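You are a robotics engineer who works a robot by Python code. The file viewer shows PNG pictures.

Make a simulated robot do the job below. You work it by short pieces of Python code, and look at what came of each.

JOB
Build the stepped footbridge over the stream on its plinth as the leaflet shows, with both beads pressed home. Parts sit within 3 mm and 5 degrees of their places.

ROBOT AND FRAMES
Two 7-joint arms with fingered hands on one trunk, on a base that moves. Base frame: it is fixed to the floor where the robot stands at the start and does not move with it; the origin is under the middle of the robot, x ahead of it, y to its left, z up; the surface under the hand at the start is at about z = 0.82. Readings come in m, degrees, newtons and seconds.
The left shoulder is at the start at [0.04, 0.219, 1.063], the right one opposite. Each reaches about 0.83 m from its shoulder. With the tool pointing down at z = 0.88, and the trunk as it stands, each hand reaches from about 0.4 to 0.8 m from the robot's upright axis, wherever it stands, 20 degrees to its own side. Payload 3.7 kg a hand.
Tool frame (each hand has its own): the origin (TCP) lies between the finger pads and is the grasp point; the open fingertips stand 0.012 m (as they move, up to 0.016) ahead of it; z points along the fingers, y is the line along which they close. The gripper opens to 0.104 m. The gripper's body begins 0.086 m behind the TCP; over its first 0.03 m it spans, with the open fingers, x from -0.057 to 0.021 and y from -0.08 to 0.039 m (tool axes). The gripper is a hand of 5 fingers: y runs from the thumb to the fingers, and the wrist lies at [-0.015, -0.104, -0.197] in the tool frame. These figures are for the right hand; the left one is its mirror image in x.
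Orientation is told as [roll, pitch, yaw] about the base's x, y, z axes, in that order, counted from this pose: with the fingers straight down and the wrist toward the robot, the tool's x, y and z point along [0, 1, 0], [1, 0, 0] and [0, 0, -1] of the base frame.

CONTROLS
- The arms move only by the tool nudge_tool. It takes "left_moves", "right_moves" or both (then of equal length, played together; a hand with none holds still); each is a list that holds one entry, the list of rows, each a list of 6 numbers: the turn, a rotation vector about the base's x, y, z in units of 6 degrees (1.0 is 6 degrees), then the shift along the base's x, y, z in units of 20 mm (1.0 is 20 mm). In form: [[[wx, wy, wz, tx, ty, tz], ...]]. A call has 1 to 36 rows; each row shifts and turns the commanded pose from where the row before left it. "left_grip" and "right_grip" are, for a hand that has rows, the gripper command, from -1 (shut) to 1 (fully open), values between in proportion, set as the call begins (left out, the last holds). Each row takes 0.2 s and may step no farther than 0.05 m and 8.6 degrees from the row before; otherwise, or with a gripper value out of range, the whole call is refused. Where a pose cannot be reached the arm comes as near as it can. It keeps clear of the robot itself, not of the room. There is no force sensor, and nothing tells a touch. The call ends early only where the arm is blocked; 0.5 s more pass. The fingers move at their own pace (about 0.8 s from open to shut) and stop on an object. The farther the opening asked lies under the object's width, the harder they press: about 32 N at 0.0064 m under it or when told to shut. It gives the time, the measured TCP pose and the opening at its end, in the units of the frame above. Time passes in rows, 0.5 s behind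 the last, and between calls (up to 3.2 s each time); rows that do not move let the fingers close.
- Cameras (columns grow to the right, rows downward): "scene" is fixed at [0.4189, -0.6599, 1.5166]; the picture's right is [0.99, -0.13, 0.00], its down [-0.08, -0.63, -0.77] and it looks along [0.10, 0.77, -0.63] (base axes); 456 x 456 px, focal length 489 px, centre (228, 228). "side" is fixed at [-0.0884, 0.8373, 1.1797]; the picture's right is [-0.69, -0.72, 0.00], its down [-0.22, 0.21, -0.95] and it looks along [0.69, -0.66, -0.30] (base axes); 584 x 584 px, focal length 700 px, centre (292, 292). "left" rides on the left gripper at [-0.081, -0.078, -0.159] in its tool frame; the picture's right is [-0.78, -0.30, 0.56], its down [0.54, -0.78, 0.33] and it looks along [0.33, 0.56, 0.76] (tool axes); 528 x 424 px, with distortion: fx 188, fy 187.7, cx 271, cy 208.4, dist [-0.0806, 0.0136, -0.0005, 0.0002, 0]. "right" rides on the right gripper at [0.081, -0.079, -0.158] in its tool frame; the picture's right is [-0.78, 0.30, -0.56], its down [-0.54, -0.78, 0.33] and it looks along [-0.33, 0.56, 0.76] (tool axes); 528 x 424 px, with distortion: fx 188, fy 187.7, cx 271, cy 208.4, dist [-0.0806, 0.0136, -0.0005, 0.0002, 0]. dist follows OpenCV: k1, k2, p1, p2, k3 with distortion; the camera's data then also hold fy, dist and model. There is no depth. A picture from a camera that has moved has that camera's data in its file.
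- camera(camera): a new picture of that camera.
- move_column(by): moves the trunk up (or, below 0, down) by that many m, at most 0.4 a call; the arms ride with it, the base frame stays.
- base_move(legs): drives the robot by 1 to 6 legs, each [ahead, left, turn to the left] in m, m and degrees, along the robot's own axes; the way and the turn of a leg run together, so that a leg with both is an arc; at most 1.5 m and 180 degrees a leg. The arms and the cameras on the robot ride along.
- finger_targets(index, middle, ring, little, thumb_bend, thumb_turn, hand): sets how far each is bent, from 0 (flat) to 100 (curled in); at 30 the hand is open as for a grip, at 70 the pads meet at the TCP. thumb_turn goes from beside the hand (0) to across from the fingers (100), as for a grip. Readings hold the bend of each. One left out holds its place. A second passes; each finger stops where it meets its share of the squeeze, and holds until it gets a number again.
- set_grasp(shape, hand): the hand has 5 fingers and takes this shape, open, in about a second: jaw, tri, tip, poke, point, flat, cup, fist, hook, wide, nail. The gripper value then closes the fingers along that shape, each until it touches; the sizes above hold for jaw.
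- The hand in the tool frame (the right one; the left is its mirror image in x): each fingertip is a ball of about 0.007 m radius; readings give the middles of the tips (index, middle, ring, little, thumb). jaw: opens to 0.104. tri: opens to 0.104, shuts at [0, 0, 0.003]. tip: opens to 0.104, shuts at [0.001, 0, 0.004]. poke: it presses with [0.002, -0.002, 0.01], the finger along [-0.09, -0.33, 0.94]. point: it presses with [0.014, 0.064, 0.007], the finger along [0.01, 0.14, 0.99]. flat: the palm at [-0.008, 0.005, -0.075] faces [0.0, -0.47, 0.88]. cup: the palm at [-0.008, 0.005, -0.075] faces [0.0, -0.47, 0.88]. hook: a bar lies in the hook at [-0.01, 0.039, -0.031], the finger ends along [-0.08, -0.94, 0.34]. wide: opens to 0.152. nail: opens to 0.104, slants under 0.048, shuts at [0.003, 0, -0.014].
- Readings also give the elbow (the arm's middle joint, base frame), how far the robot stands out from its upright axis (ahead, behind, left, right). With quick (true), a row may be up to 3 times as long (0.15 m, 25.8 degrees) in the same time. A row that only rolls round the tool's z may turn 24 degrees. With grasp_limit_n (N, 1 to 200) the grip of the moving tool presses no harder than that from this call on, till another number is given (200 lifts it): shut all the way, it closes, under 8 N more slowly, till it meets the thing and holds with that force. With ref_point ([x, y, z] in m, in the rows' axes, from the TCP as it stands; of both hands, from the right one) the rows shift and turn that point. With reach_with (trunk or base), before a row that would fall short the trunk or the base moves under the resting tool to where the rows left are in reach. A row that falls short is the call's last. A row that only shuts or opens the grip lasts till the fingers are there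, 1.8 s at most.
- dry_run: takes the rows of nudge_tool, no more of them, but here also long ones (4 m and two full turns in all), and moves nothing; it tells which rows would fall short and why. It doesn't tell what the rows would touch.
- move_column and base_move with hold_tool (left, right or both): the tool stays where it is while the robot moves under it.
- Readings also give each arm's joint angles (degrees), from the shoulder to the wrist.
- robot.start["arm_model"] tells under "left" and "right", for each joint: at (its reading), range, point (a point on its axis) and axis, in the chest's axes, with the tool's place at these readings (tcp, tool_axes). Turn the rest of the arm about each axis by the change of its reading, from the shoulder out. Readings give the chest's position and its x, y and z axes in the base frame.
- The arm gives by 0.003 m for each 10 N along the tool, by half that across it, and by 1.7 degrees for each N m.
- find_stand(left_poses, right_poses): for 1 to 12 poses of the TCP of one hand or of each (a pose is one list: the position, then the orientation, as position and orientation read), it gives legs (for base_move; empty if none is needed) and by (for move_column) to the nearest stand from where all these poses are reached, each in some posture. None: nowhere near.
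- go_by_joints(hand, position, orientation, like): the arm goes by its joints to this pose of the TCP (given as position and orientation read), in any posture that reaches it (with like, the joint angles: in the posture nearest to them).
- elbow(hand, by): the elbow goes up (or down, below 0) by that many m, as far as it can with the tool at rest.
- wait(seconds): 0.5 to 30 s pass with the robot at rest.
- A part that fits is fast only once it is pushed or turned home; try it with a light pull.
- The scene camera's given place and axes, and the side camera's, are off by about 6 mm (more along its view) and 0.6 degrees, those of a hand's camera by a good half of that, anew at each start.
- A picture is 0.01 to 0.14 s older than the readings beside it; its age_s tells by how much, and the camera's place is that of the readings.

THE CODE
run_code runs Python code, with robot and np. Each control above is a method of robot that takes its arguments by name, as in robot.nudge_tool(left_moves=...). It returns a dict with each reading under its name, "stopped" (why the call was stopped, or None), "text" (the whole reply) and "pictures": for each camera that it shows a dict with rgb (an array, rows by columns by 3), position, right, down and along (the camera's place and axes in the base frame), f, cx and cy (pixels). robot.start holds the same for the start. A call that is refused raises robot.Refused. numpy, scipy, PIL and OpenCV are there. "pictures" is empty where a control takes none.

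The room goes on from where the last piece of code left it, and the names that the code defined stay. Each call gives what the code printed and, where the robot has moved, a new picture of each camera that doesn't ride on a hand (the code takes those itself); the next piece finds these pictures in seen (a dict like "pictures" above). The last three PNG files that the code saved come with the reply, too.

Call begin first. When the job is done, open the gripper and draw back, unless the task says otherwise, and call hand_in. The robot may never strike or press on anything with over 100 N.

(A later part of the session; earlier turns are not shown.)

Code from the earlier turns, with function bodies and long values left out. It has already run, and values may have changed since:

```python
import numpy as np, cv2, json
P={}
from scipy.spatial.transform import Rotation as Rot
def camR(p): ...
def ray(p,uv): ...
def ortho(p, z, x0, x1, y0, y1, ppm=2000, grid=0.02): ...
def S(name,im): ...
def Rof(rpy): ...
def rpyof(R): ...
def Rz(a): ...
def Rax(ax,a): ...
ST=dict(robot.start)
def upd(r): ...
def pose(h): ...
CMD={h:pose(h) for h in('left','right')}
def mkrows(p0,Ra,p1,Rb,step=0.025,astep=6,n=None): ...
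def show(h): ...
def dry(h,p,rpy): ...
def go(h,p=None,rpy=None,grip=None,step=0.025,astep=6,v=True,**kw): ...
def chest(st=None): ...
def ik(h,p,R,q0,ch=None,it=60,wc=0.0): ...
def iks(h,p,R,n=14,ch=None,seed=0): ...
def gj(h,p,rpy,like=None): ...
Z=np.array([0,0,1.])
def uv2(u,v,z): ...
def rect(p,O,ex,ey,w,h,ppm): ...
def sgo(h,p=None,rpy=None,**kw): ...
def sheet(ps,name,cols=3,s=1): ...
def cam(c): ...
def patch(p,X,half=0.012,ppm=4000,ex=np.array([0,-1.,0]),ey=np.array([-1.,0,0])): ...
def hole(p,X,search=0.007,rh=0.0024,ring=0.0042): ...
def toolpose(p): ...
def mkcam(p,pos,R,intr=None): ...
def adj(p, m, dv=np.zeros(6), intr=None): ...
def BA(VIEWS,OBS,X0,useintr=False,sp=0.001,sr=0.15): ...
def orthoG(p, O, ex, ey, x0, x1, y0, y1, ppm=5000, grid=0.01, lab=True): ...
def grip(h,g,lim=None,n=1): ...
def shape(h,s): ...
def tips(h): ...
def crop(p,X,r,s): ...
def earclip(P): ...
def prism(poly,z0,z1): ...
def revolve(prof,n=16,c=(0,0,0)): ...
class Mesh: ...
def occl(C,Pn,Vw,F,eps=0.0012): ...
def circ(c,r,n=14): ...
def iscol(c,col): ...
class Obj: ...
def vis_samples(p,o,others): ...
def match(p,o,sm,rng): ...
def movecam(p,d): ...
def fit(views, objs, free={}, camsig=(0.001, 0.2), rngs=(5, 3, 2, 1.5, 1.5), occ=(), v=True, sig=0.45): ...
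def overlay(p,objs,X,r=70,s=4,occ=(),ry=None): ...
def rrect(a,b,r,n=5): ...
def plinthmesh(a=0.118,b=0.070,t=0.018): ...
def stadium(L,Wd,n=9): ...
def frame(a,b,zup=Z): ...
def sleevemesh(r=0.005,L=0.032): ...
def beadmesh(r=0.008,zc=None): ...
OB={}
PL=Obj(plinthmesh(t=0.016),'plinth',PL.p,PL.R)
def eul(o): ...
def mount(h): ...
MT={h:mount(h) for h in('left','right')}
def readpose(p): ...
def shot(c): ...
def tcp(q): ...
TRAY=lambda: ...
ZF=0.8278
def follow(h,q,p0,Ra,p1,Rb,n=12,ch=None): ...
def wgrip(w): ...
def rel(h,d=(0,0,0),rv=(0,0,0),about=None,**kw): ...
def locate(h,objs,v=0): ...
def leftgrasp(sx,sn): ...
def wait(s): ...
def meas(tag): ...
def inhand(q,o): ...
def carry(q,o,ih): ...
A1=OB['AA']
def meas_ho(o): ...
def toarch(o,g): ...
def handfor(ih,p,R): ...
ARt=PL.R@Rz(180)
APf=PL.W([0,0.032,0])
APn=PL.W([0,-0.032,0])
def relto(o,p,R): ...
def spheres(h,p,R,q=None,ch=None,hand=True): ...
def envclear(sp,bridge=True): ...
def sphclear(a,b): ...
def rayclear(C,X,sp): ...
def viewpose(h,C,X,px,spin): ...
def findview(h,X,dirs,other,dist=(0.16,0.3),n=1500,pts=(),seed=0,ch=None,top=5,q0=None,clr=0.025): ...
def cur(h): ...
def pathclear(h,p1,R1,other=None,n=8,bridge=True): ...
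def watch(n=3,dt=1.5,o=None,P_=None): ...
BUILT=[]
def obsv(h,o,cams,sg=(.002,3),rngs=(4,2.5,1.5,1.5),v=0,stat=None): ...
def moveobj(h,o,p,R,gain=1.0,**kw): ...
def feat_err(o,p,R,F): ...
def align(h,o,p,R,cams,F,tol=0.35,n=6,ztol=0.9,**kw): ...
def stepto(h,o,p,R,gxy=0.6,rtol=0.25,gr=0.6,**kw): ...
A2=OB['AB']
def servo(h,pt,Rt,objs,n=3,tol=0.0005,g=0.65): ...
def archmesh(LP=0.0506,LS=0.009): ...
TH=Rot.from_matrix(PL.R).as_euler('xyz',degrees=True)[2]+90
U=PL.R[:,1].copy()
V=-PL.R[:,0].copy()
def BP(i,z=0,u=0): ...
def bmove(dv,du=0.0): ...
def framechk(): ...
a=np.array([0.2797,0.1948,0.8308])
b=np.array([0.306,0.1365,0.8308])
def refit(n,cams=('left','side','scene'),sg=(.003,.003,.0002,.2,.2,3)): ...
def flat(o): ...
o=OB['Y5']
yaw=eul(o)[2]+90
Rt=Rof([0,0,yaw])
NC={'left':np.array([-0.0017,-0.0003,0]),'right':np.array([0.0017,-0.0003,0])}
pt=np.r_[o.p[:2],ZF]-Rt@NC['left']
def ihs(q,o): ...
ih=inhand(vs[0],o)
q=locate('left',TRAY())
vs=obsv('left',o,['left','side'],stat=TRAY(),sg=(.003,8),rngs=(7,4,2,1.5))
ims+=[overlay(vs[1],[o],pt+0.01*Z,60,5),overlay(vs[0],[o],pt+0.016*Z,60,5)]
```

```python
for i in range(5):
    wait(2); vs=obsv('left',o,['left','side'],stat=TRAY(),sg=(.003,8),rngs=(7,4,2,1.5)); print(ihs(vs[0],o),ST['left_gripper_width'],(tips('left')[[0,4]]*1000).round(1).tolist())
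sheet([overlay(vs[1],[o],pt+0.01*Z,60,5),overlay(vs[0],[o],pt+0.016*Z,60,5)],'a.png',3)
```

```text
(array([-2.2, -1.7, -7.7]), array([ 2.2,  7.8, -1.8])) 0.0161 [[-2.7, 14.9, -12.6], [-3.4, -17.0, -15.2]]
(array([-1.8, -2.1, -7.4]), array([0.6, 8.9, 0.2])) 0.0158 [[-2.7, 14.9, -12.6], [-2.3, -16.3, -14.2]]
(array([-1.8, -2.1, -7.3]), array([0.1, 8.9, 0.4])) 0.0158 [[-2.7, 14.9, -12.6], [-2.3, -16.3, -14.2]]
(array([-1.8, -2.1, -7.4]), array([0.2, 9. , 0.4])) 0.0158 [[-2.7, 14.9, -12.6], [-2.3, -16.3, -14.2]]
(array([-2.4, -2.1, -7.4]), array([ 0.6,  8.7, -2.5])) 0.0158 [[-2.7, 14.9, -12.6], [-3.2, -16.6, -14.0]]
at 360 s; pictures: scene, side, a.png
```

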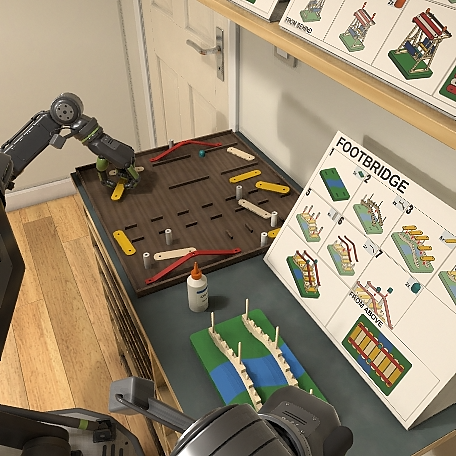

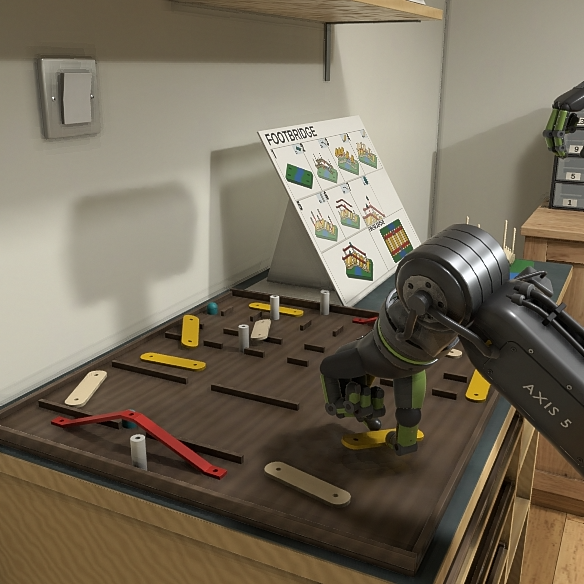

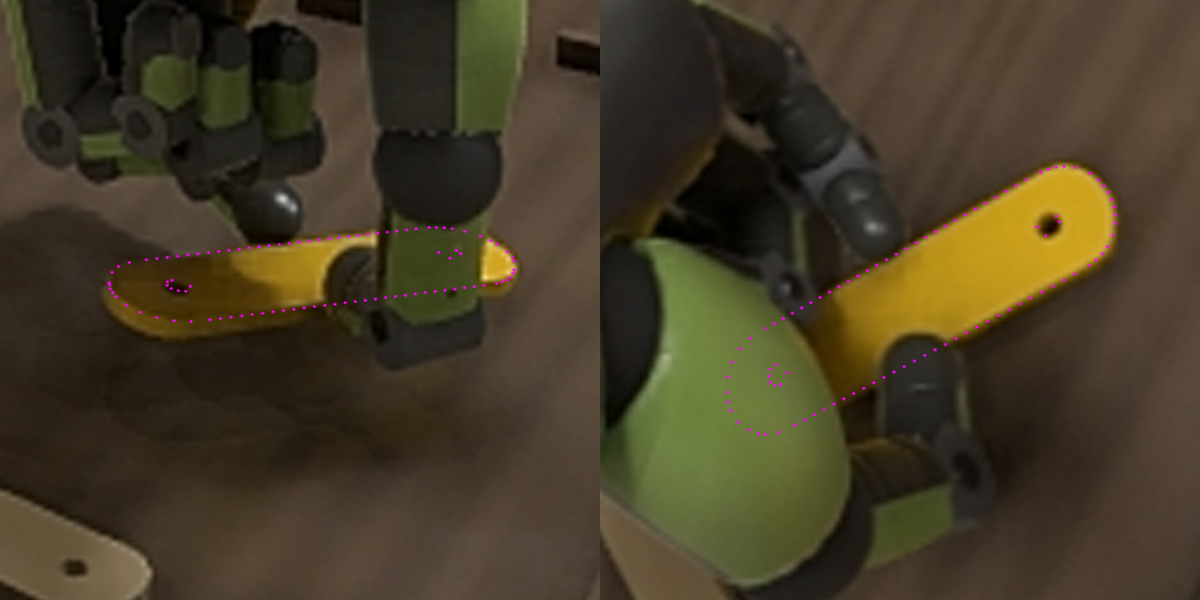

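```python
def w2(n=5,dt=2):
    for i in range(n):
        wait(dt); vs=obsv('left',o,['left','side'],stat=TRAY(),sg=(.003,8),rngs=(7,4,2,1.5)); print(ihs(vs[0],o),ST['left_gripper_width'],(tips('left')[[0,4]]*1000).round(1).tolist())
    return vs
w2(4); print('set')
grip('left',wgrip(0.013),lim=5)
vs=w2(8)
```

```text
(array([-2.4, -2. , -7.4]), array([ 0.4,  8.7, -2.4])) 0.016 [[-2.7, 14.9, -12.6], [-2.8, -17.1, -15.2]]
(array([-2.1, -1.5, -7.6]), array([ 2.6,  9. , -1.5])) 0.0161 [[-2.7, 14.9, -12.6], [-2.8, -17.1, -15.2]]
(array([-1.8, -2. , -7.4]), array([1.4, 9.7, 0. ])) 0.0158 [[-2.7, 14.9, -12.6], [-2.2, -16.8, -14.3]]
(array([-1.8, -1.9, -7.3]), array([1.2, 9.6, 0.1])) 0.0158 [[-2.7, 14.9, -12.6], [-2.2, -16.8, -14.3]]
set
(array([-1.8, -1.9, -7.3]), array([1.1, 9.6, 0.2])) 0.0158 [[-2.7, 14.9, -12.6], [-2.2, -16.8, -14.3]]
(array([-1.8, -1.9, -7.3]), array([1.1, 9.6, 0.2])) 0.0158 [[-2.7, 14.9, -12.6], [-2.2, -16.8, -14.3]]
(array([-1.8, -1.9, -7.3]), array([1.2, 9.6, 0.2])) 0.0158 [[-2.7, 14.9, -12.6], [-2.2, -16.8, -14.3]]
(array([-1.8, -1.9, -7.3]), array([0.9, 9.6, 0.2])) 0.0158 [[-2.7, 14.9, -12.6], [-2.2, -16.8, -14.3]]
(array([-2.4, -1.7, -7.3]), array([ 1.4,  9.3, -2.6])) 0.0158 [[-2.7, 14.9, -12.6], [-2.8, -16.8, -14.7]]
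(array([-2.1, -1.9, -7.5]), array([ 1.6,  9.9, -1.6])) 0.0158 [[-2.7, 14.9, -12.6], [-2.8, -16.8, -14.7]]
(array([-2.1, -1.9, -7.5]), array([ 1.7,  9.9, -1.6])) 0.0158 [[-2.7, 14.9, -12.6], [-2.8, -16.8, -14.7]]
(array([-2.1, -1.9, -7.5]), array([ 1.7,  9.9, -1.6])) 0.0158 [[-2.7, 14.9, -12.6], [-2.8, -16.8, -14.7]]
at 385 s; pictures: scene, side
```

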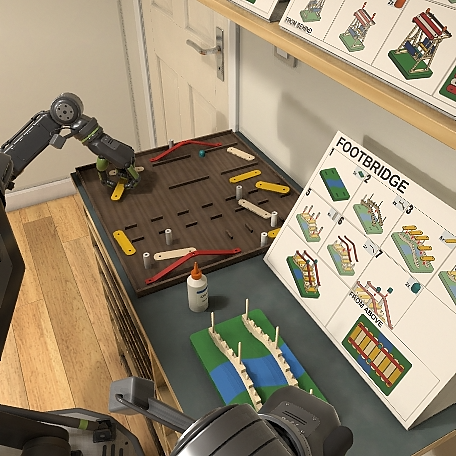

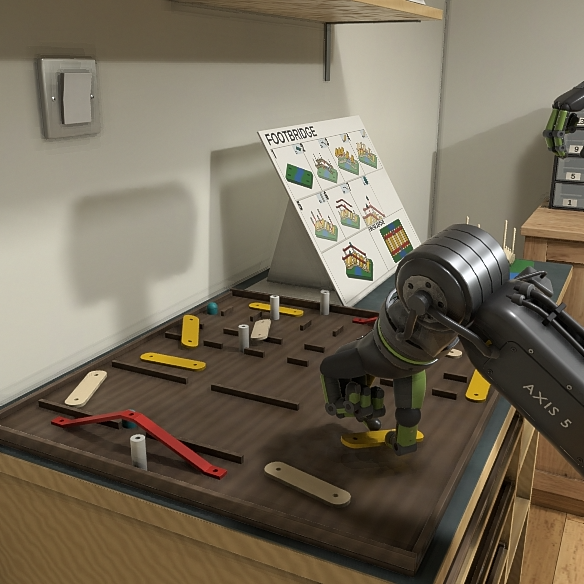

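```python
print(ST['left_bend']); r=upd(robot.finger_targets(hand='left',little=100,ring=100,middle=100)); print(ST['left_bend'],ST['left_shape'],(tips('left')*1000).round(1).tolist())
vs=w2(10)
sheet([overlay(vs[1],[o],pt+0.01*Z,60,5),overlay(vs[0],[o],pt+0.016*Z,60,5)],'a.png',3)
```

```text
[73.0, 100.0, 100.0, 100.0, 50.0, 100.0]
[73.0, 100.0, 100.0, 100.0, 50.0, 100.0] fingers [[-2.7, 14.9, -12.6], [10.4, -5.5, -57.9], [25.5, -7.1, -63.8], [36.0, -6.8, -68.9], [-2.0, -16.0, -14.0]]
(array([-1.8, -2.2, -7.1]), array([ 0.9, 10.7,  1.5])) 0.0172 [[-2.7, 14.9, -12.6], [-2.0, -16.0, -14.0]]
(array([-1.8, -2.3, -7.2]), array([ 0.9, 10.7,  1.5])) 0.0172 [[-2.7, 14.9, -12.6], [-2.0, -16.0, -14.0]]
(array([-1.8, -2.2, -7.1]), array([ 0.8, 10.8,  1.5])) 0.0172 [[-2.7, 14.9, -12.6], [-2.0, -16.0, -14.0]]
(array([-1.8, -2.2, -7.1]), array([ 0.8, 10.8,  1.5])) 0.0172 [[-2.7, 14.9, -12.6], [-2.0, -16.0, -14.0]]
(array([-1.8, -2.2, -7.2]), array([ 0.9, 10.8,  1.5])) 0.0172 [[-2.7, 14.9, -12.6], [-2.0, -16.0, -14.0]]
(array([-1.8, -2.3, -7.3]), array([ 1.1, 10.9,  1.4])) 0.0172 [[-2.7, 14.9, -12.6], [-2.0, -16.0, -14.0]]
(array([-1.8, -2.2, -7.1]), array([ 0.7, 10.6,  1.6])) 0.0172 [[-2.7, 14.9, -12.6], [-2.0, -16.0, -14.0]]
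(array([-1.8, -2.2, -7.2]), array([ 1. , 10.8,  1.5])) 0.0172 [[-2.7, 14.9, -12.6], [-2.0, -16.0, -14.0]]
(array([-1.8, -2.3, -7.2]), array([ 1.1, 10.9,  1.5])) 0.0172 [[-2.7, 14.9, -12.6], [-2.0, -16.0, -14.0]]
(array([-1.8, -2.2, -7.2]), array([ 1. , 10.8,  1.5])) 0.0172 [[-2.7, 14.9, -12.6], [-2.0, -16.0, -14.0]]
at 406 s; pictures: scene, side, a.png
```

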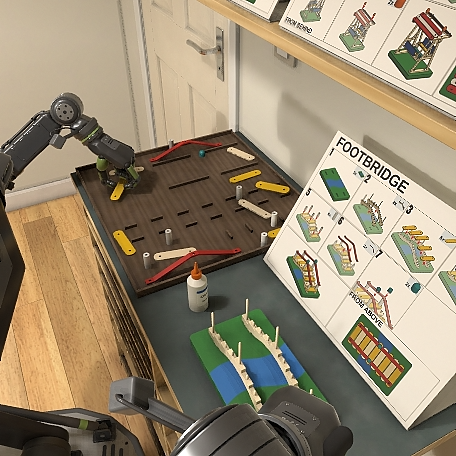

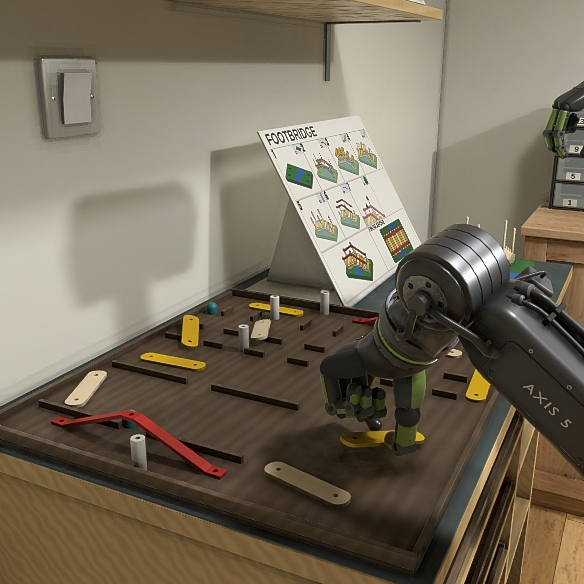

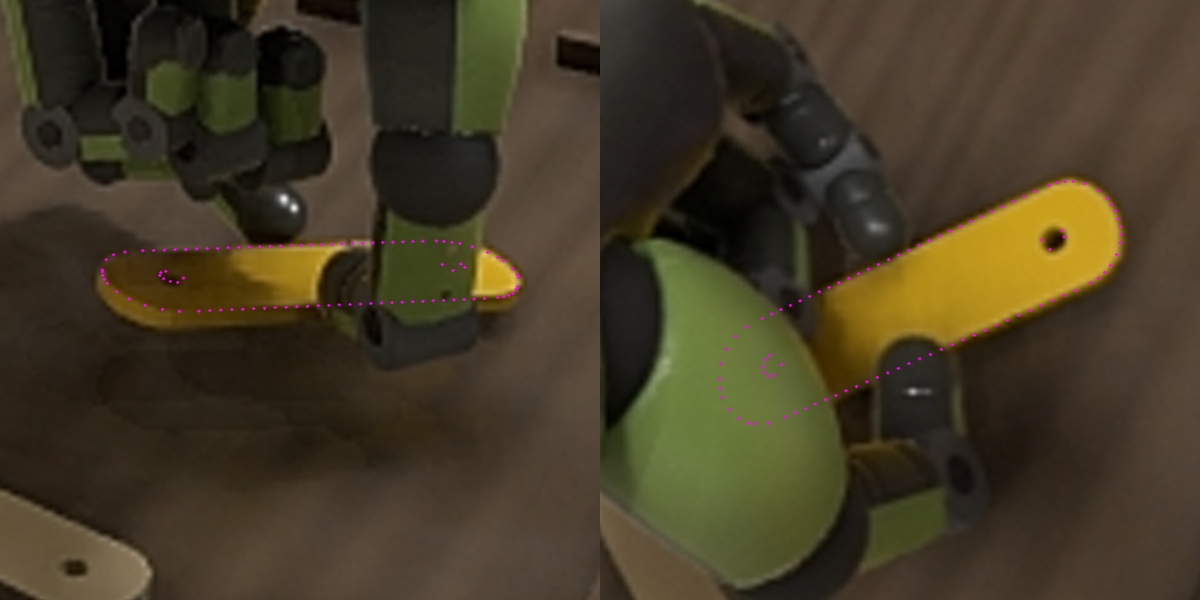

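```python
q=locate('left',TRAY()); z=tcp(q)[0][2]
rel('left',(0,0,ZF-0.0068-z),step=0.004,v=False); o.p[2]=ZF; o.R=Rz(eul(o)[2])
vs=obsv('left',o,['left','side'],stat=TRAY(),sg=(.003,8),rngs=(7,4,2,1.5)); print(ihs(vs[0],o),(tcp(vs[0])[0][2]-ZF)*1000); ih=inhand(vs[0],o)
rel('left',(0,0,0.012),step=0.004,v=False); carry(locate('left',TRAY()),o,ih)
vs=w2(3)
sheet([overlay(vs[1],[o],pt+0.01*Z,60,5),overlay(vs[0],[o],pt+0.016*Z,60,5)],'a.png',3)
```

```text
(array([-2. , -1.9, -6.5]), array([-1. ,  0.8,  2.3])) -4.977932486527004
(array([-1.9, -2.3, -6.9]), array([-1.6,  3.8,  2. ])) 0.0171 [[-2.7, 14.9, -12.6], [-2.0, -16.0, -14.0]]
(array([-1.9, -2.3, -7. ]), array([-1.6,  3.9,  2. ])) 0.0171 [[-2.7, 14.9, -12.6], [-2.0, -16.0, -14.0]]
(array([-1.9, -2.3, -7. ]), array([-1.5,  3.8,  2. ])) 0.0171 [[-2.7, 14.9, -12.6], [-2.0, -16.0, -14.0]]
at 414 s; pictures: scene, side, a.png
```

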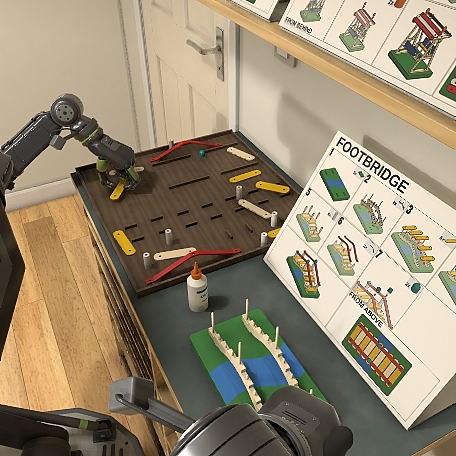

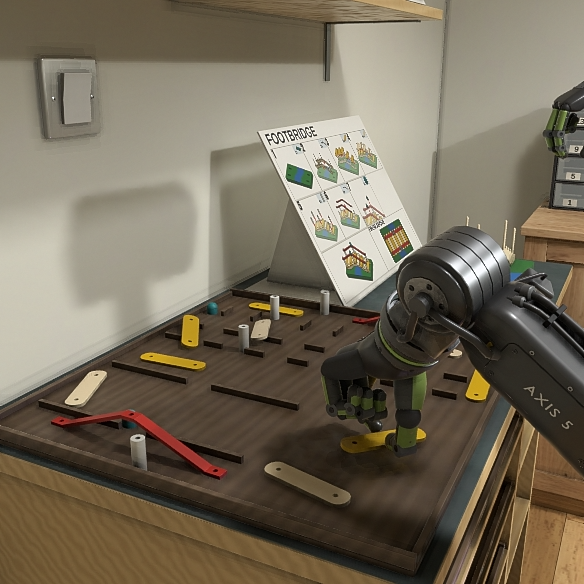

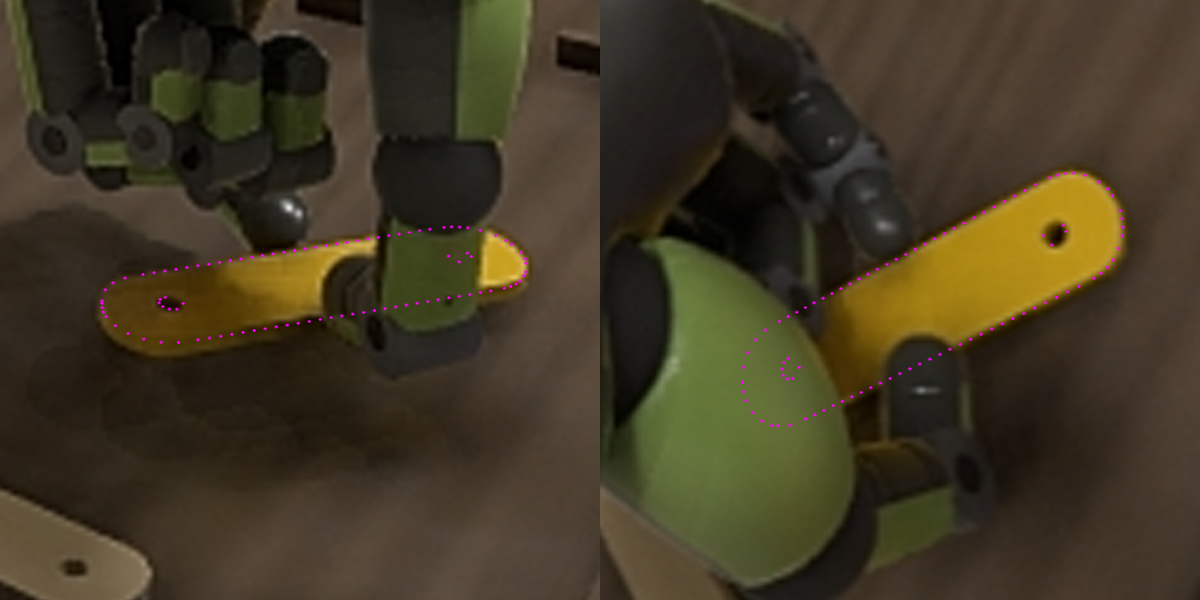

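```python
shape('right','nail'); grip('right',wgrip(0.017),lim=5); print(ST['right_shape'],(tips('right')*1000).round(1).tolist())
upd(robot.finger_targets(hand='right',little=100,ring=100,middle=100)); print(ST['right_shape'],(tips('right')*1000).round(1).tolist())
grip('right',wgrip(0.028)); print(ST['right_shape'],(tips('right')*1000).round(1).tolist())
wait(1); print(ST['right_shape'],(tips('right')*1000).round(1).tolist())
c0,A0=chest()
RL=Rof([0,0,TH-90]); other=[]
for i in(-4,-2,0,2,4):
    p=BP(i,0.06); q_=ik('left',p,RL,[60,30,-50,90,84,-63,-7],it=50,wc=0.4)[0]; other.append(spheres('left',p,RL,q_))
print('right observers')
c=findview('right',BP(-1.5,0.045),((170,290),(15,50)),other,pts=[BP(i,0.05,u) for i in(-4,0,2) for u in(-0.04,0.04)],dist=(0.17,0.32),n=6000,top=8)
```

```text
nail [[2.8, 16.1, -13.7], [-9.3, -3.8, -47.1], [-24.4, -7.1, -55.6], [-36.4, -8.8, -61.9], [3.2, -17.0, -15.3]]
fingers [[2.8, 16.1, -13.7], [-9.4, -4.0, -52.8], [-24.7, -7.7, -59.1], [-36.0, -9.8, -66.6], [3.2, -17.0, -15.3]]
nail [[2.6, 21.5, -12.7], [-8.2, -4.3, -46.7], [-24.6, -8.5, -55.0], [-35.5, -8.1, -62.2], [1.1, -22.0, -14.9]]
nail [[2.6, 21.5, -12.7], [-8.2, -4.3, -46.7], [-24.6, -8.5, -55.0], [-35.5, -8.1, -62.2], [1.1, -22.0, -14.9]]
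right observers
0.171 [ 0.675 -0.34   0.951] [-37. -49.  92.] cam [ 0.52 -0.45  0.95] az,el [247.  15.] px [ 99. 121.] q [ 51.  32. -10.  59. 115. -72. -93.] 43
0.182 [ 0.392 -0.313  0.902] [ -28.   62. -115.] cam [ 0.5  -0.42  1.02] az,el [241.  34.] px [ 98. 228.] q [ 81.  73. -76. 114. 119. -87. 135.] 28
0.184 [ 0.673 -0.276  1.024] [-60. -32. 134.] cam [ 0.59 -0.45  0.99] az,el [267.  25.] px [100. 115.] q [  82.   20.  -21.   17.  114. -103. -129.] 12
0.186 [ 0.388 -0.315  0.949] [ -75.   74. -147.] cam [ 0.53 -0.43  1.01] az,el [250.  33.] px [113. 150.] q [ 79.  71. -75. 100. 138. -94. 114.] 21
0.186 [ 0.642 -0.374  0.886] [ 5.  1. 54.] cam [ 0.55 -0.39  1.05] az,el [257.  46.] px [135. 117.] q [ 80.  40. -61.  55.  97. -80. -41.] 35
0.187 [ 0.448 -0.433  0.874] [19. 32. -1.] cam [ 0.48 -0.41  1.06] az,el [234.  44.] px [112.  85.] q [ 79.  72. -71.  98.  98. -87.  37.] 28
0.189 [ 0.626 -0.339  1.026] [-41. -31.  81.] cam [ 0.45 -0.41  1.04] az,el [225.  39.] px [ 85. 155.] q [ 58.  56. -33.  94. 106. -47. -65.] 50
0.198 [ 0.52  -0.423  0.874] [22. 29. 25.] cam [ 0.53 -0.4   1.07] az,el [252.  47.] px [150. 101.] q [ 84.  55. -76.  72. 103. -91.   5.] 24
at 420 s; pictures: scene, side
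```

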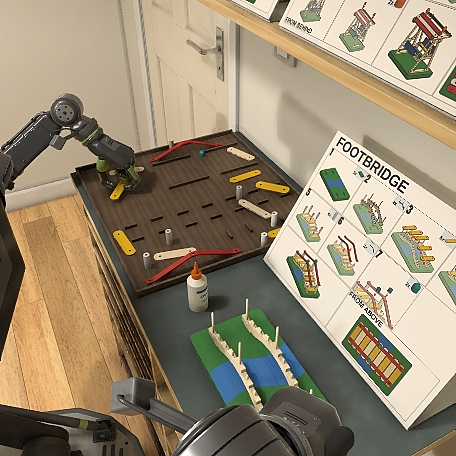

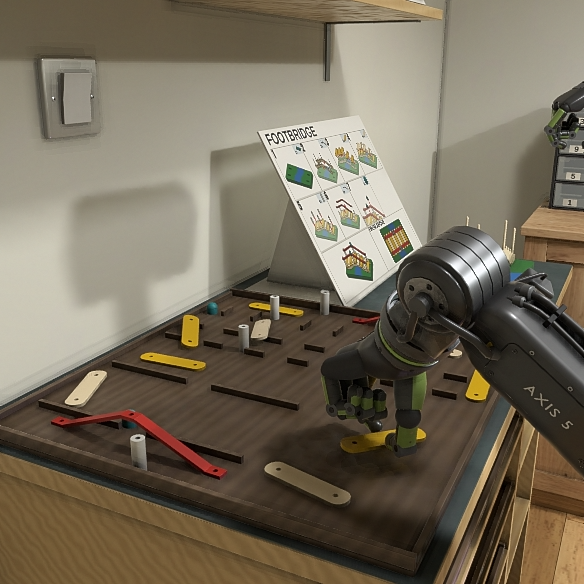

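```python
shape('right','fist')
OBS_R=(np.array([0.675,-0.345,0.965]),Rof([-37,-43,92]))
mid=(np.array([0.56,-0.44,1.04]),Rof([-15,-20,75]))
print(pathclear('right',*mid)); sgo('right',*mid,v=False); print(pathclear('right',*OBS_R)); sgo('right',*OBS_R,step=0.015); show('right')
qr=shot('right'); vsA=[qr,shot('scene'),shot('side')]
fit(vsA,[PL,A1,A2],{A1:[.0005]*3+[2,.3,.3],A2:[.0005]*3+[2,.3,.3]},v=2,rngs=(3,2,1.5,1.5)); print(relto(A1,APf,ARt),relto(A2,APn,ARt))
sheet([overlay(qr,[A1,A2,PL],PL.p+0.04*Z,130,4,ry=106),cv2.resize(qr['rgb'],None,fx=1,fy=1)],'a.png',2)
```

```text
(np.float64(0.11678908083528589), 'bridge')
(np.float64(0.05609572215089996), 'bridge')
right p [ 0.675  -0.3437  0.9645] err mm [ 0.   1.3 -0.5] rpy [-37.2, -42.9, 92.2] aerr [-0.1 -0.1  0.1] w 0.0001
right p [ 0.675  -0.3437  0.9645] rpy [-37.2, -42.9, 92.2] w 0.0001 q [59.7, 43.6, -35.1, 61.0, 132.5, -63.4, -97.4] t 427.3
 fit 0p:96/157(0.14) 0w:183/282(0.13) 0w:174/221(0.19) 1p:345/355(0.11) 1w:280/295(0.18) 1w:284/292(0.15) 2p:23/346(0.25) 2w:19/235(0.37) 2w:90/216(0.36)
  cam 0 [-0.31  0.52 -0.56 -0.04 -0.12 -0.12] sd [0.19 0.3  0.24 0.08 0.06 0.05]
  cam 1 [ 0.   -0.04  0.12  0.    0.01  0.  ] sd [0.17 0.19 0.23 0.03 0.03 0.02]
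  cam 2 [-0.02 -0.06  0.26 -0.02  0.   -0.  ] sd [0.23 0.27 0.22 0.03 0.03 0.02]
  obj wood [ 0.23  0.   -0.23  0.1   0.06 -0.01] sd [0.19 0.14 0.15 0.13 0.09 0.05]
  obj wood [ 0.44  0.1  -0.29  0.28 -0.03 -0.01] sd [0.2  0.12 0.15 0.09 0.1  0.05]
(array([ 0.29, -0.07,  0.1 ]), array([-0.35,  0.03,  0.  ])) (array([ 0.55,  0.04, -0.12]), array([-0.3 ,  0.  ,  0.19]))
at 427 s; pictures: scene, side
```

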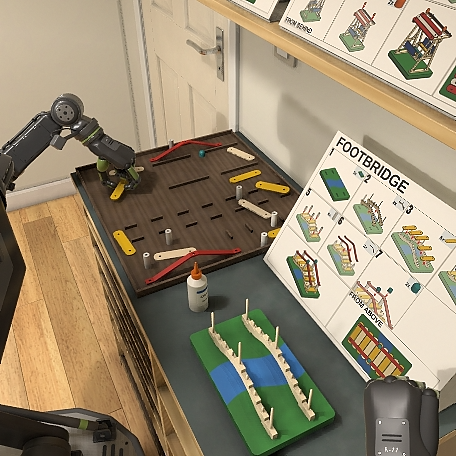

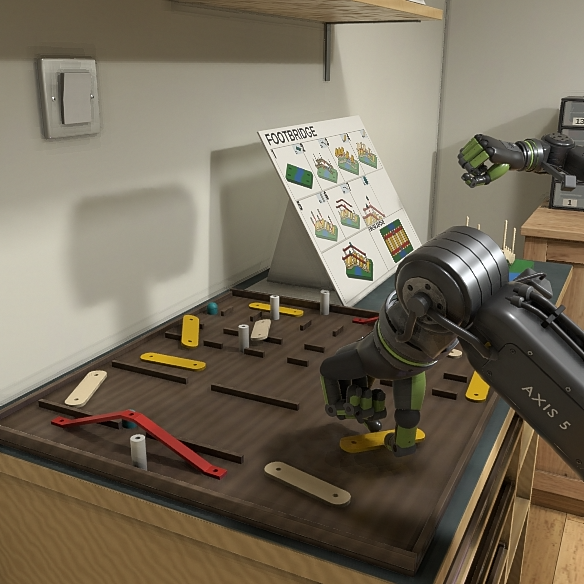

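View /workdir/runs/start0/a.png

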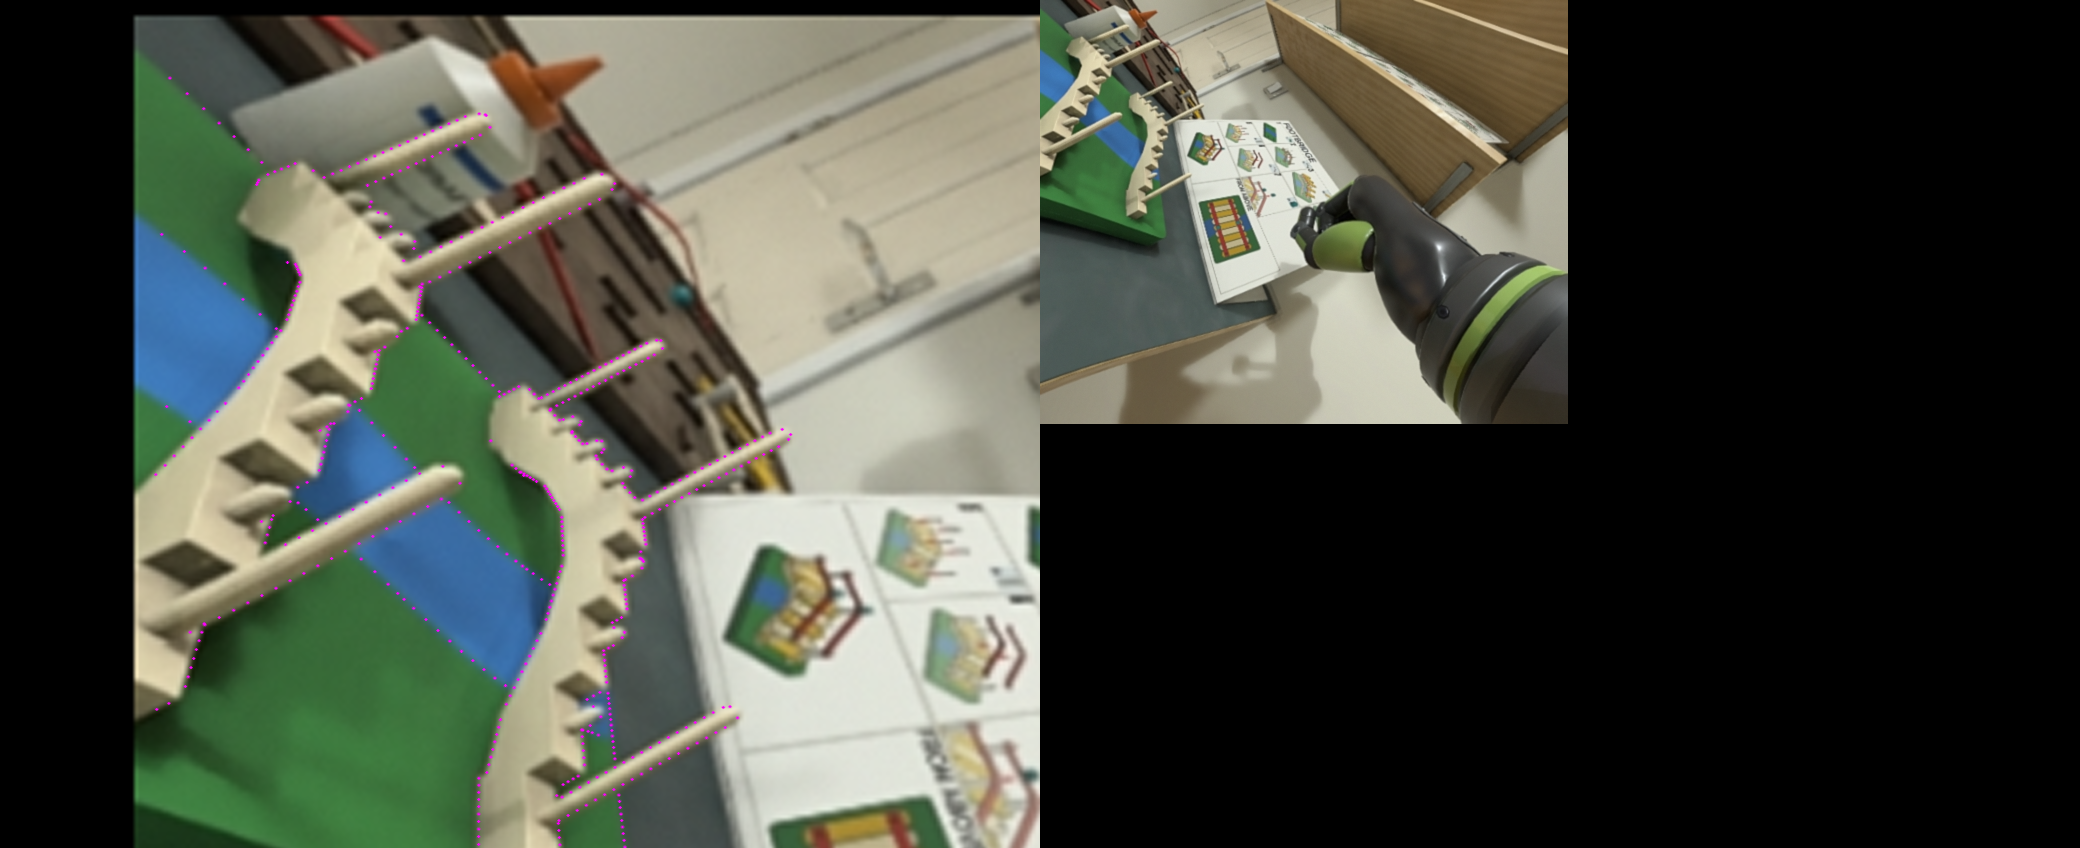

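```python
def aim(h,X,px,C=None):
    t,R=CMD[h]; Rc=R@MT[h][1]; C=t+R@MT[h][0] if C is None else np.array(C)
    a=ray(mkcam(dict(P[h]),C,Rc),px)[0]; d=(X-C)/np.linalg.norm(X-C)
    R2=Rax(np.cross(a,d),np.degrees(np.arccos(np.clip(a@d,-1,1))))@R
    return C-R2@MT[h][0],R2
def vview(p,X,objs=(),half=0.06,size=500,occ=None,hy=None,pts=None):
    C=p['position']; d=np.array(X)-C; D=np.linalg.norm(d); d/=D
    ex=np.cross(d,Z) if abs(d[2])<0.97 else -V; ex=ex-d*(ex@d); ex/=np.linalg.norm(ex); ey=np.cross(d,ex); hy=hy or half; ppm=size/2/half
    im=rect(p,np.array(X)-half*ex-hy*ey,ex,ey,2*half,2*hy,ppm)
    def dot(Pw,col,r=7):
        r_=Pw-C; r_=r_*(D/(r_@d))[:,None]
        for a in np.c_[(r_@ex+half)*ppm-.5,(r_@ey+hy)*ppm-.5]:
            if abs(a).max()<5000: cv2.circle(im,(int(a[0]*8),int(a[1]*8)),r,col,-1,cv2.LINE_AA,3)
    for o in objs:
        sm=vis_samples(p,o,list(objs)+(BUILT+[PL] if occ is None else list(occ)))
        if len(sm): dot(o.W(sm[:,:3]),(255,0,255) if o.col!='red' else (0,255,255))
    if pts is not None: dot(np.atleast_2d(pts),(0,255,0),14)
    return im
def post(A,i,z):  # point on the axis of peg i (left is +) at height z over the plinth
    return A.W([i*0.024,0,z])
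def treadtarget(i,z,Rnow,tilt=0):
    a,b=post(A2,i,z),post(A1,i,z); R=frame(a,b); R=Rz(np.degrees(np.arctan2(R[1,0],R[0,0])))
    R=Rax(U,tilt)@R
    if Rnow[:,0]@R[:,0]<0: R=R@Rz(180)
    return (a+b)/2,R
OBS_R=aim('right',BP(-2.5,0.05),(135,160),C=(0.515,-0.47,0.985)); print(OBS_R[0],rpyof(OBS_R[1]),pathclear('right',*OBS_R)); sgo('right',*OBS_R,step=0.015,v=False)
T=OB['Y5']; q=locate('left',TRAY()); ih=inhand(q,T)
rel('left',(0,0,0.13),step=0.02,v=False)
Rnow=RL@ih[1]; pT,RT=treadtarget(-4,0.0626,Rnow); ph,Rh=handfor(ih,pT,RT); print(ph,rpyof(Rh))
w1=(np.array([0.45,0.10,0.99]),Rof([0,0,-50])); print(pathclear('left',*w1)); sgo('left',*w1,v=False)
w1=(ph+0.09*Z,Rh); print(pathclear('left',*w1)); sgo('left',*w1,v=False); sgo('left',ph+0.02*Z,Rh,step=0.012); show('left')
q=locate('left',[PL]+BUILT); carry(q,T,ih); CAMS=['left','right','scene']
vs=obsv('left',T,CAMS,sg=(.002,5),v=1); print(relto(T,pT,RT),T.sd,ihs(vs[0],T))
sheet([vview(x_,pT+0.01*Z,[T,A1,A2]) for x_ in vs],'a.png',3)
```

```text
[ 0.6551 -0.3372  0.9642] [-32.3118 -40.7674  95.828 ] (np.float64(0.0413143004362215), 'bridge')
[ 0.5532 -0.2945  0.8978] [ -3.8856   1.6621 -68.9979]
(np.float64(0.07861939709858554), 'shelf')
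(np.float64(-0.013602987032588082), 'arm')
NOT DONE: left hand would fall short: row 6, 7, 8, 9, 10, 11 (row 6: joint 1, 2 at its end (1 is at the shoulder); short by 0.036 m and 2.0 degrees; another posture of the arm reaches the last pose; with reach_with the robot looks for a place from which the rows are in reach)
NOT DONE: left hand would fall short: row 6, 7, 8, 9, 10, 11 (row 6: joint 1, 2 at its end (1 is at the shoulder); short by 0.036 m and 2.0 degrees; another posture of the arm reaches the last pose; with reach_with the robot looks for a place from which the rows are in reach)
left p [0.4518 0.1034 0.9901] rpy [0.0, 0.0, -49.8] w 0.0171 q [-44.8, 115.0, 61.4, 117.5, 112.7, -56.5, -1.7] t 434.1
 fit 0y:61/96(0.11) 0p:344/379(0.12) 0w:243/274(0.17) 0w:223/232(0.17) 1p:139/256(0.16) 1w:223/283(0.20) 1w:192/245(0.14) 2y:60/95(0.13) 2p:342/355(0.11) 2w:285/295(0.18) 2w:284/292(0.15)
(array([ -32.19, -407.7 ,   90.86]), array([ 2.45,  8.96, 18.77])) [0.2457 0.3085 0.3271 1.3258 0.4878 0.3048] (array([-1.8, -2.2, -6.4]), array([-3.9,  8.5,  2.3]))
at 434 s; pictures: scene, side, a.png
```

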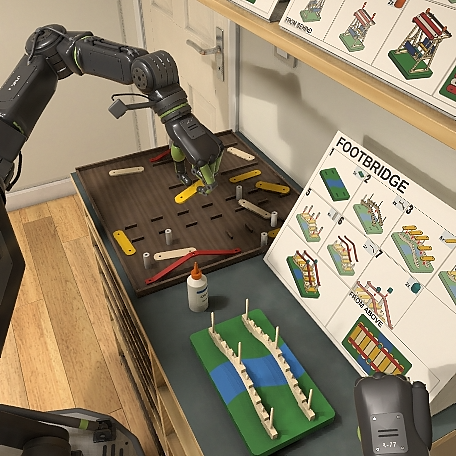

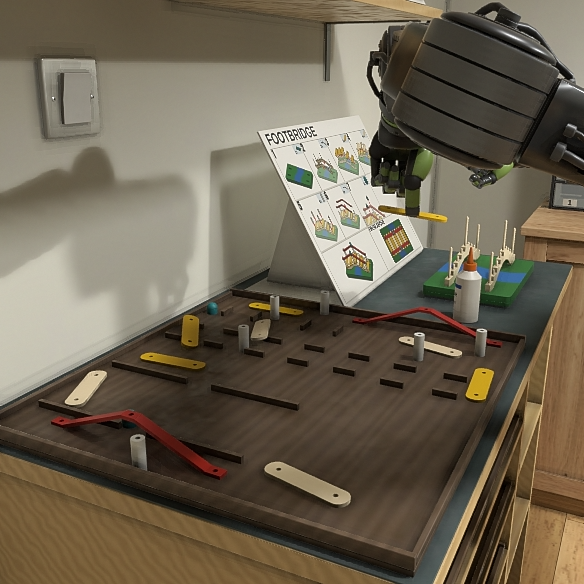

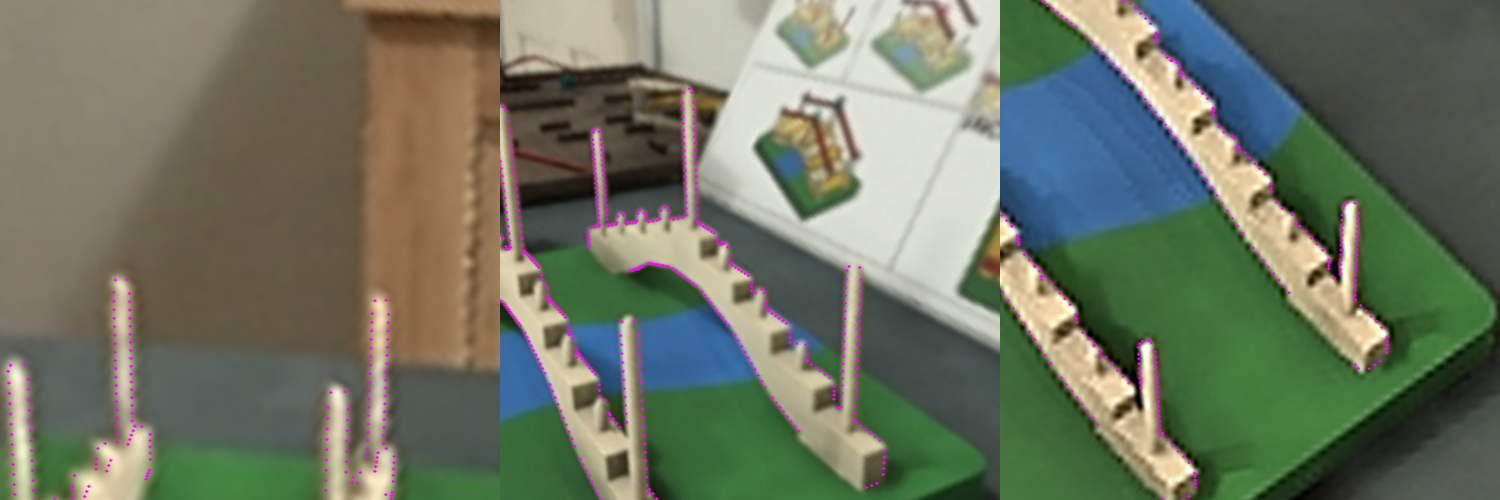

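```python
class Stop(Exception): pass
def sgo(h,p=None,rpy=None,**kw):
    p0,Ra=CMD[h]
    p=p0 if p is None else np.array(p,float)
    R=Ra if rpy is None else (Rof(rpy) if np.ndim(rpy)==1 else rpy)
    rows=mkrows(p0,Ra,p,R,0.04,8)
    t=robot.dry_run(**{h+'_moves':[rows]})['text']
    if 'would fall short' in t: raise Stop(t.split('\n')[0])
    kw.setdefault('v',False); r=go(h,p,R,**kw)
    if r.get('stopped'): raise Stop(str(r['stopped']))
    return r
OBS_R=aim('right',BP(-2.5,0.05),(125,150),C=(0.515,-0.50,0.985)); sgo('right',*OBS_R,step=0.015)
print(ST['left_elbow']); r=upd(robot.elbow(hand='left',by=-0.15)); show('left'); print(ST['left_elbow'])
ih=inhand(vs[0],T); Rnow=RL@ih[1]; pT,RT=treadtarget(-4,0.0626,Rnow); ph,Rh=handfor(ih,pT,RT); print(ph,rpyof(Rh))
print(pathclear('left',ph+0.09*Z,Rh),dry('left',ph+0.09*Z,Rh))
```

```text
[0.1841, 0.3982, 1.1616]
left p [0.452  0.1034 0.9902] rpy [0.0, 0.1, -49.8] w 0.0171 q [-64.0, 112.7, 84.7, 117.4, 106.5, -64.8, 1.7] t 436.8
[0.1997, 0.4038, 1.1241]
[ 0.5522 -0.2941  0.8984] [ -8.3873   4.0314 -68.9958]
(np.float64(-0.021599960674490833), 'shelf') left hand would fall short: row 6, 7, 8, 9, 10, 11 (row 6: joint 1, 2 at its end (1 is at the shoulder); short by 0.039 m and 2.0 degrees; another posture of the arm reaches the last pose; with reach_with the robot looks for a place from which the rows are in reach)
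left fingertips at the last pose, as now bent (base frame): [[0.555, -0.312, 1.001], [0.567, -0.288, 1.045], [0.581, -0.281, 1.049], [0.592, -0.277, 1.052], [0.544, -0.28, 1.004]]
at 437 s; pictures: scene, side
```

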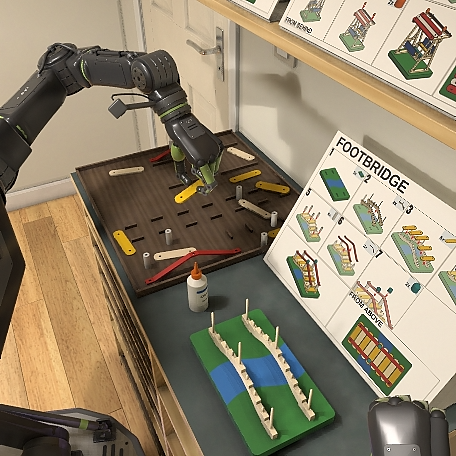

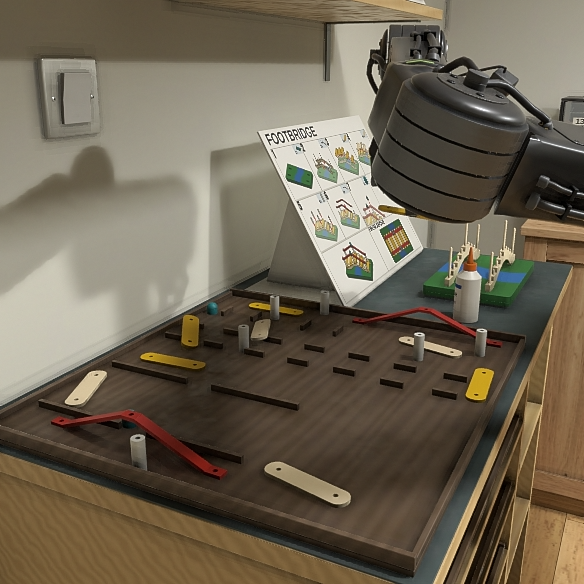

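```python
sgo('left',(0.36,0.33,0.98),(0,0,-45)); show('left'); print(ST['left_elbow'])
r=upd(robot.elbow(hand='left',by=-0.15)); show('left'); print(ST['left_elbow'])
print(dry('left',(0.45,0.10,0.99),(0,0,-50)))
print(dry('left',ph+0.09*Z,Rh))
```

```text
left p [0.3607 0.3294 0.981 ] rpy [-0.3, -0.2, -45.2] w 0.0171 q [-43.6, 78.4, 74.1, 108.7, 112.5, -89.8, -30.6] t 439.9
[0.0474, 0.4321, 1.0304]
left p [0.3606 0.3293 0.9809] rpy [-0.3, -0.2, -45.2] w 0.0171 q [17.6, 62.2, 35.3, 108.7, 97.0, -115.2, -23.8] t 442.1
[0.1299, 0.4062, 0.9367]
every row is in reach
left fingertips at the last pose, as now bent (base frame): [[0.457, 0.088, 1.003], [0.454, 0.112, 1.048], [0.464, 0.122, 1.055], [0.473, 0.129, 1.06], [0.437, 0.114, 1.004]]
every row is in reach
left fingertips at the last pose, as now bent (base frame): [[0.557, -0.308, 1.0], [0.569, -0.285, 1.044], [0.583, -0.278, 1.048], [0.594, -0.275, 1.052], [0.546, -0.277, 1.003]]
at 442 s; pictures: scene, side
```

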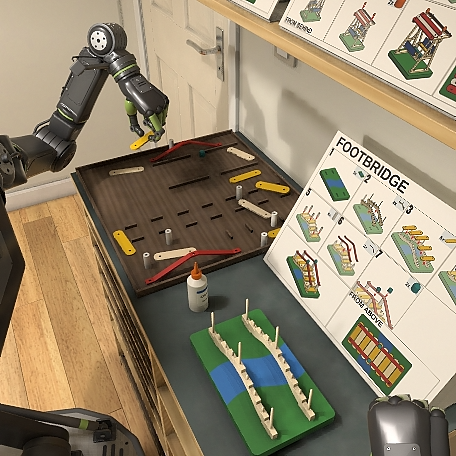

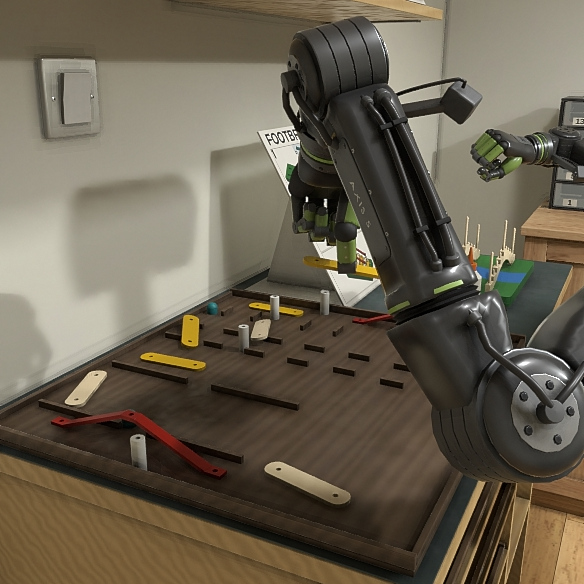

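```python
def elb(h,zmin=1.03):
    z=ST[h+'_elbow'][2]
    if z<zmin-0.01: upd(robot.elbow(hand=h,by=float(zmin-z)))
def st(h): print(h,np.array(ST[h+'_position']).round(3),'elbow',ST[h+'_elbow'],'q',ST[h+'_joint angles'],'clear',tuple(np.round(x,3) if i==0 else x for i,x in enumerate(envclear(cur(h),False))))
sgo('left',(0.40,0.22,0.99),(0,0,-45)); st('left'); elb('left',1.02); st('left')
sgo('left',(0.45,0.08,0.99),(0,0,-55)); st('left'); elb('left',1.04); st('left')
sgo('left',(0.49,-0.10,0.99),Rh); st('left'); elb('left',1.05)
sgo('left',ph+0.07*Z,Rh); st('left'); print(sphclear(cur('left'),cur('right')))
```

```text
left [0.4   0.219 0.991] elbow [0.1326, 0.4287, 1.0192] q [35.0, 76.6, -1.0, 119.0, 103.4, -88.9, -7.7] clear (np.float64(0.08), 'tray')
left [0.4   0.219 0.991] elbow [0.1326, 0.4287, 1.0192] q [35.0, 76.6, -1.0, 119.0, 103.4, -88.9, -7.7] clear (np.float64(0.08), 'tray')
left [0.45  0.08  0.991] elbow [0.2789, 0.3473, 0.9869] q [64.1, 48.0, -28.9, 117.2, 88.7, -96.9, 3.8] clear (np.float64(0.047), 'tray')
left [0.449 0.08  0.991] elbow [0.2535, 0.3793, 1.0399] q [78.3, 58.1, -49.1, 116.7, 96.8, -83.1, 3.2] clear (np.float64(0.077), 'shelf')
left [ 0.49  -0.099  0.991] elbow [0.3701, 0.2314, 1.0542] q [86.2, 23.5, -60.1, 91.2, 94.9, -85.4, 1.7] clear (np.float64(0.045), 'shelf')
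left [ 0.552 -0.295  0.97 ] elbow [0.3742, 0.0314, 1.1028] q [96.8, -12.8, -75.4, 42.1, 99.3, -72.9, -11.3] clear (np.float64(0.06), 'shelf')
0.007149759895105939
at 452 s; pictures: scene, side
```

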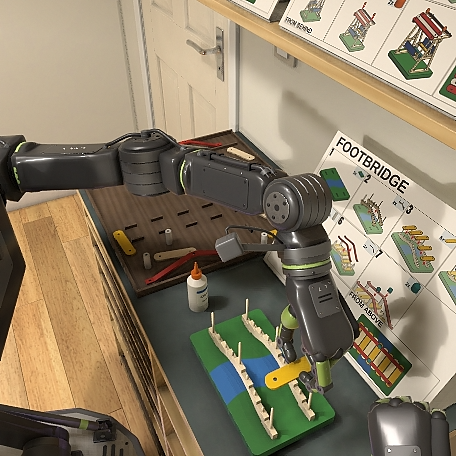

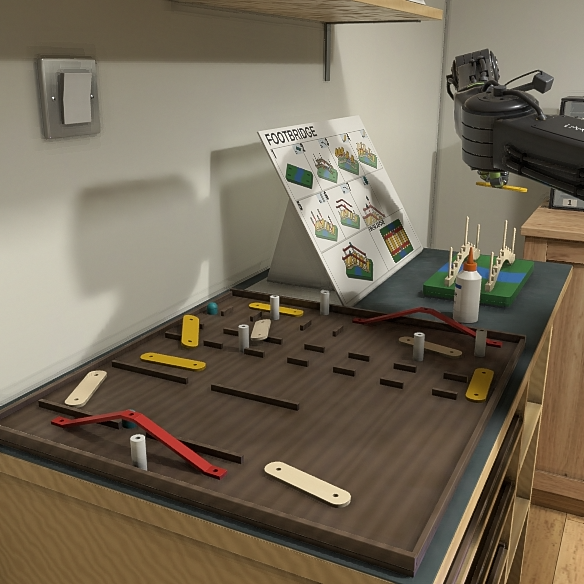

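```python
sgo('left',ph+0.016*Z,Rh,step=0.012)
q=locate('left',[PL]+BUILT); carry(q,T,ih)
vs=obsv('left',T,CAMS,sg=(.003,8),v=1,rngs=(7,4,2.5,1.5,1.5)); print(relto(T,pT,RT),T.sd,ihs(vs[0],T))
sheet([vview(x_,pT+0.01*Z,[T,A1,A2]) for x_ in vs],'a.png',3)
```

```text
fit 0y:61/97(0.11) 0p:227/255(0.09) 0w:158/204(0.16) 0w:177/189(0.09) 1y:39/95(0.18) 1p:145/240(0.15) 1w:138/219(0.19) 1w:183/239(0.14) 2y:56/95(0.22) 2p:278/343(0.17) 2w:183/264(0.26) 2w:275/281(0.15)
(array([ 0.51,  1.03, 16.98]), array([-3.88,  4.02, -0.31])) [0.1104 0.1185 0.1879 0.8129 0.3323 0.2504] (array([-1.3, -1.7, -5.6]), array([ 0.2, 12.3,  2.2]))
at 454 s; pictures: scene, side, a.png
```

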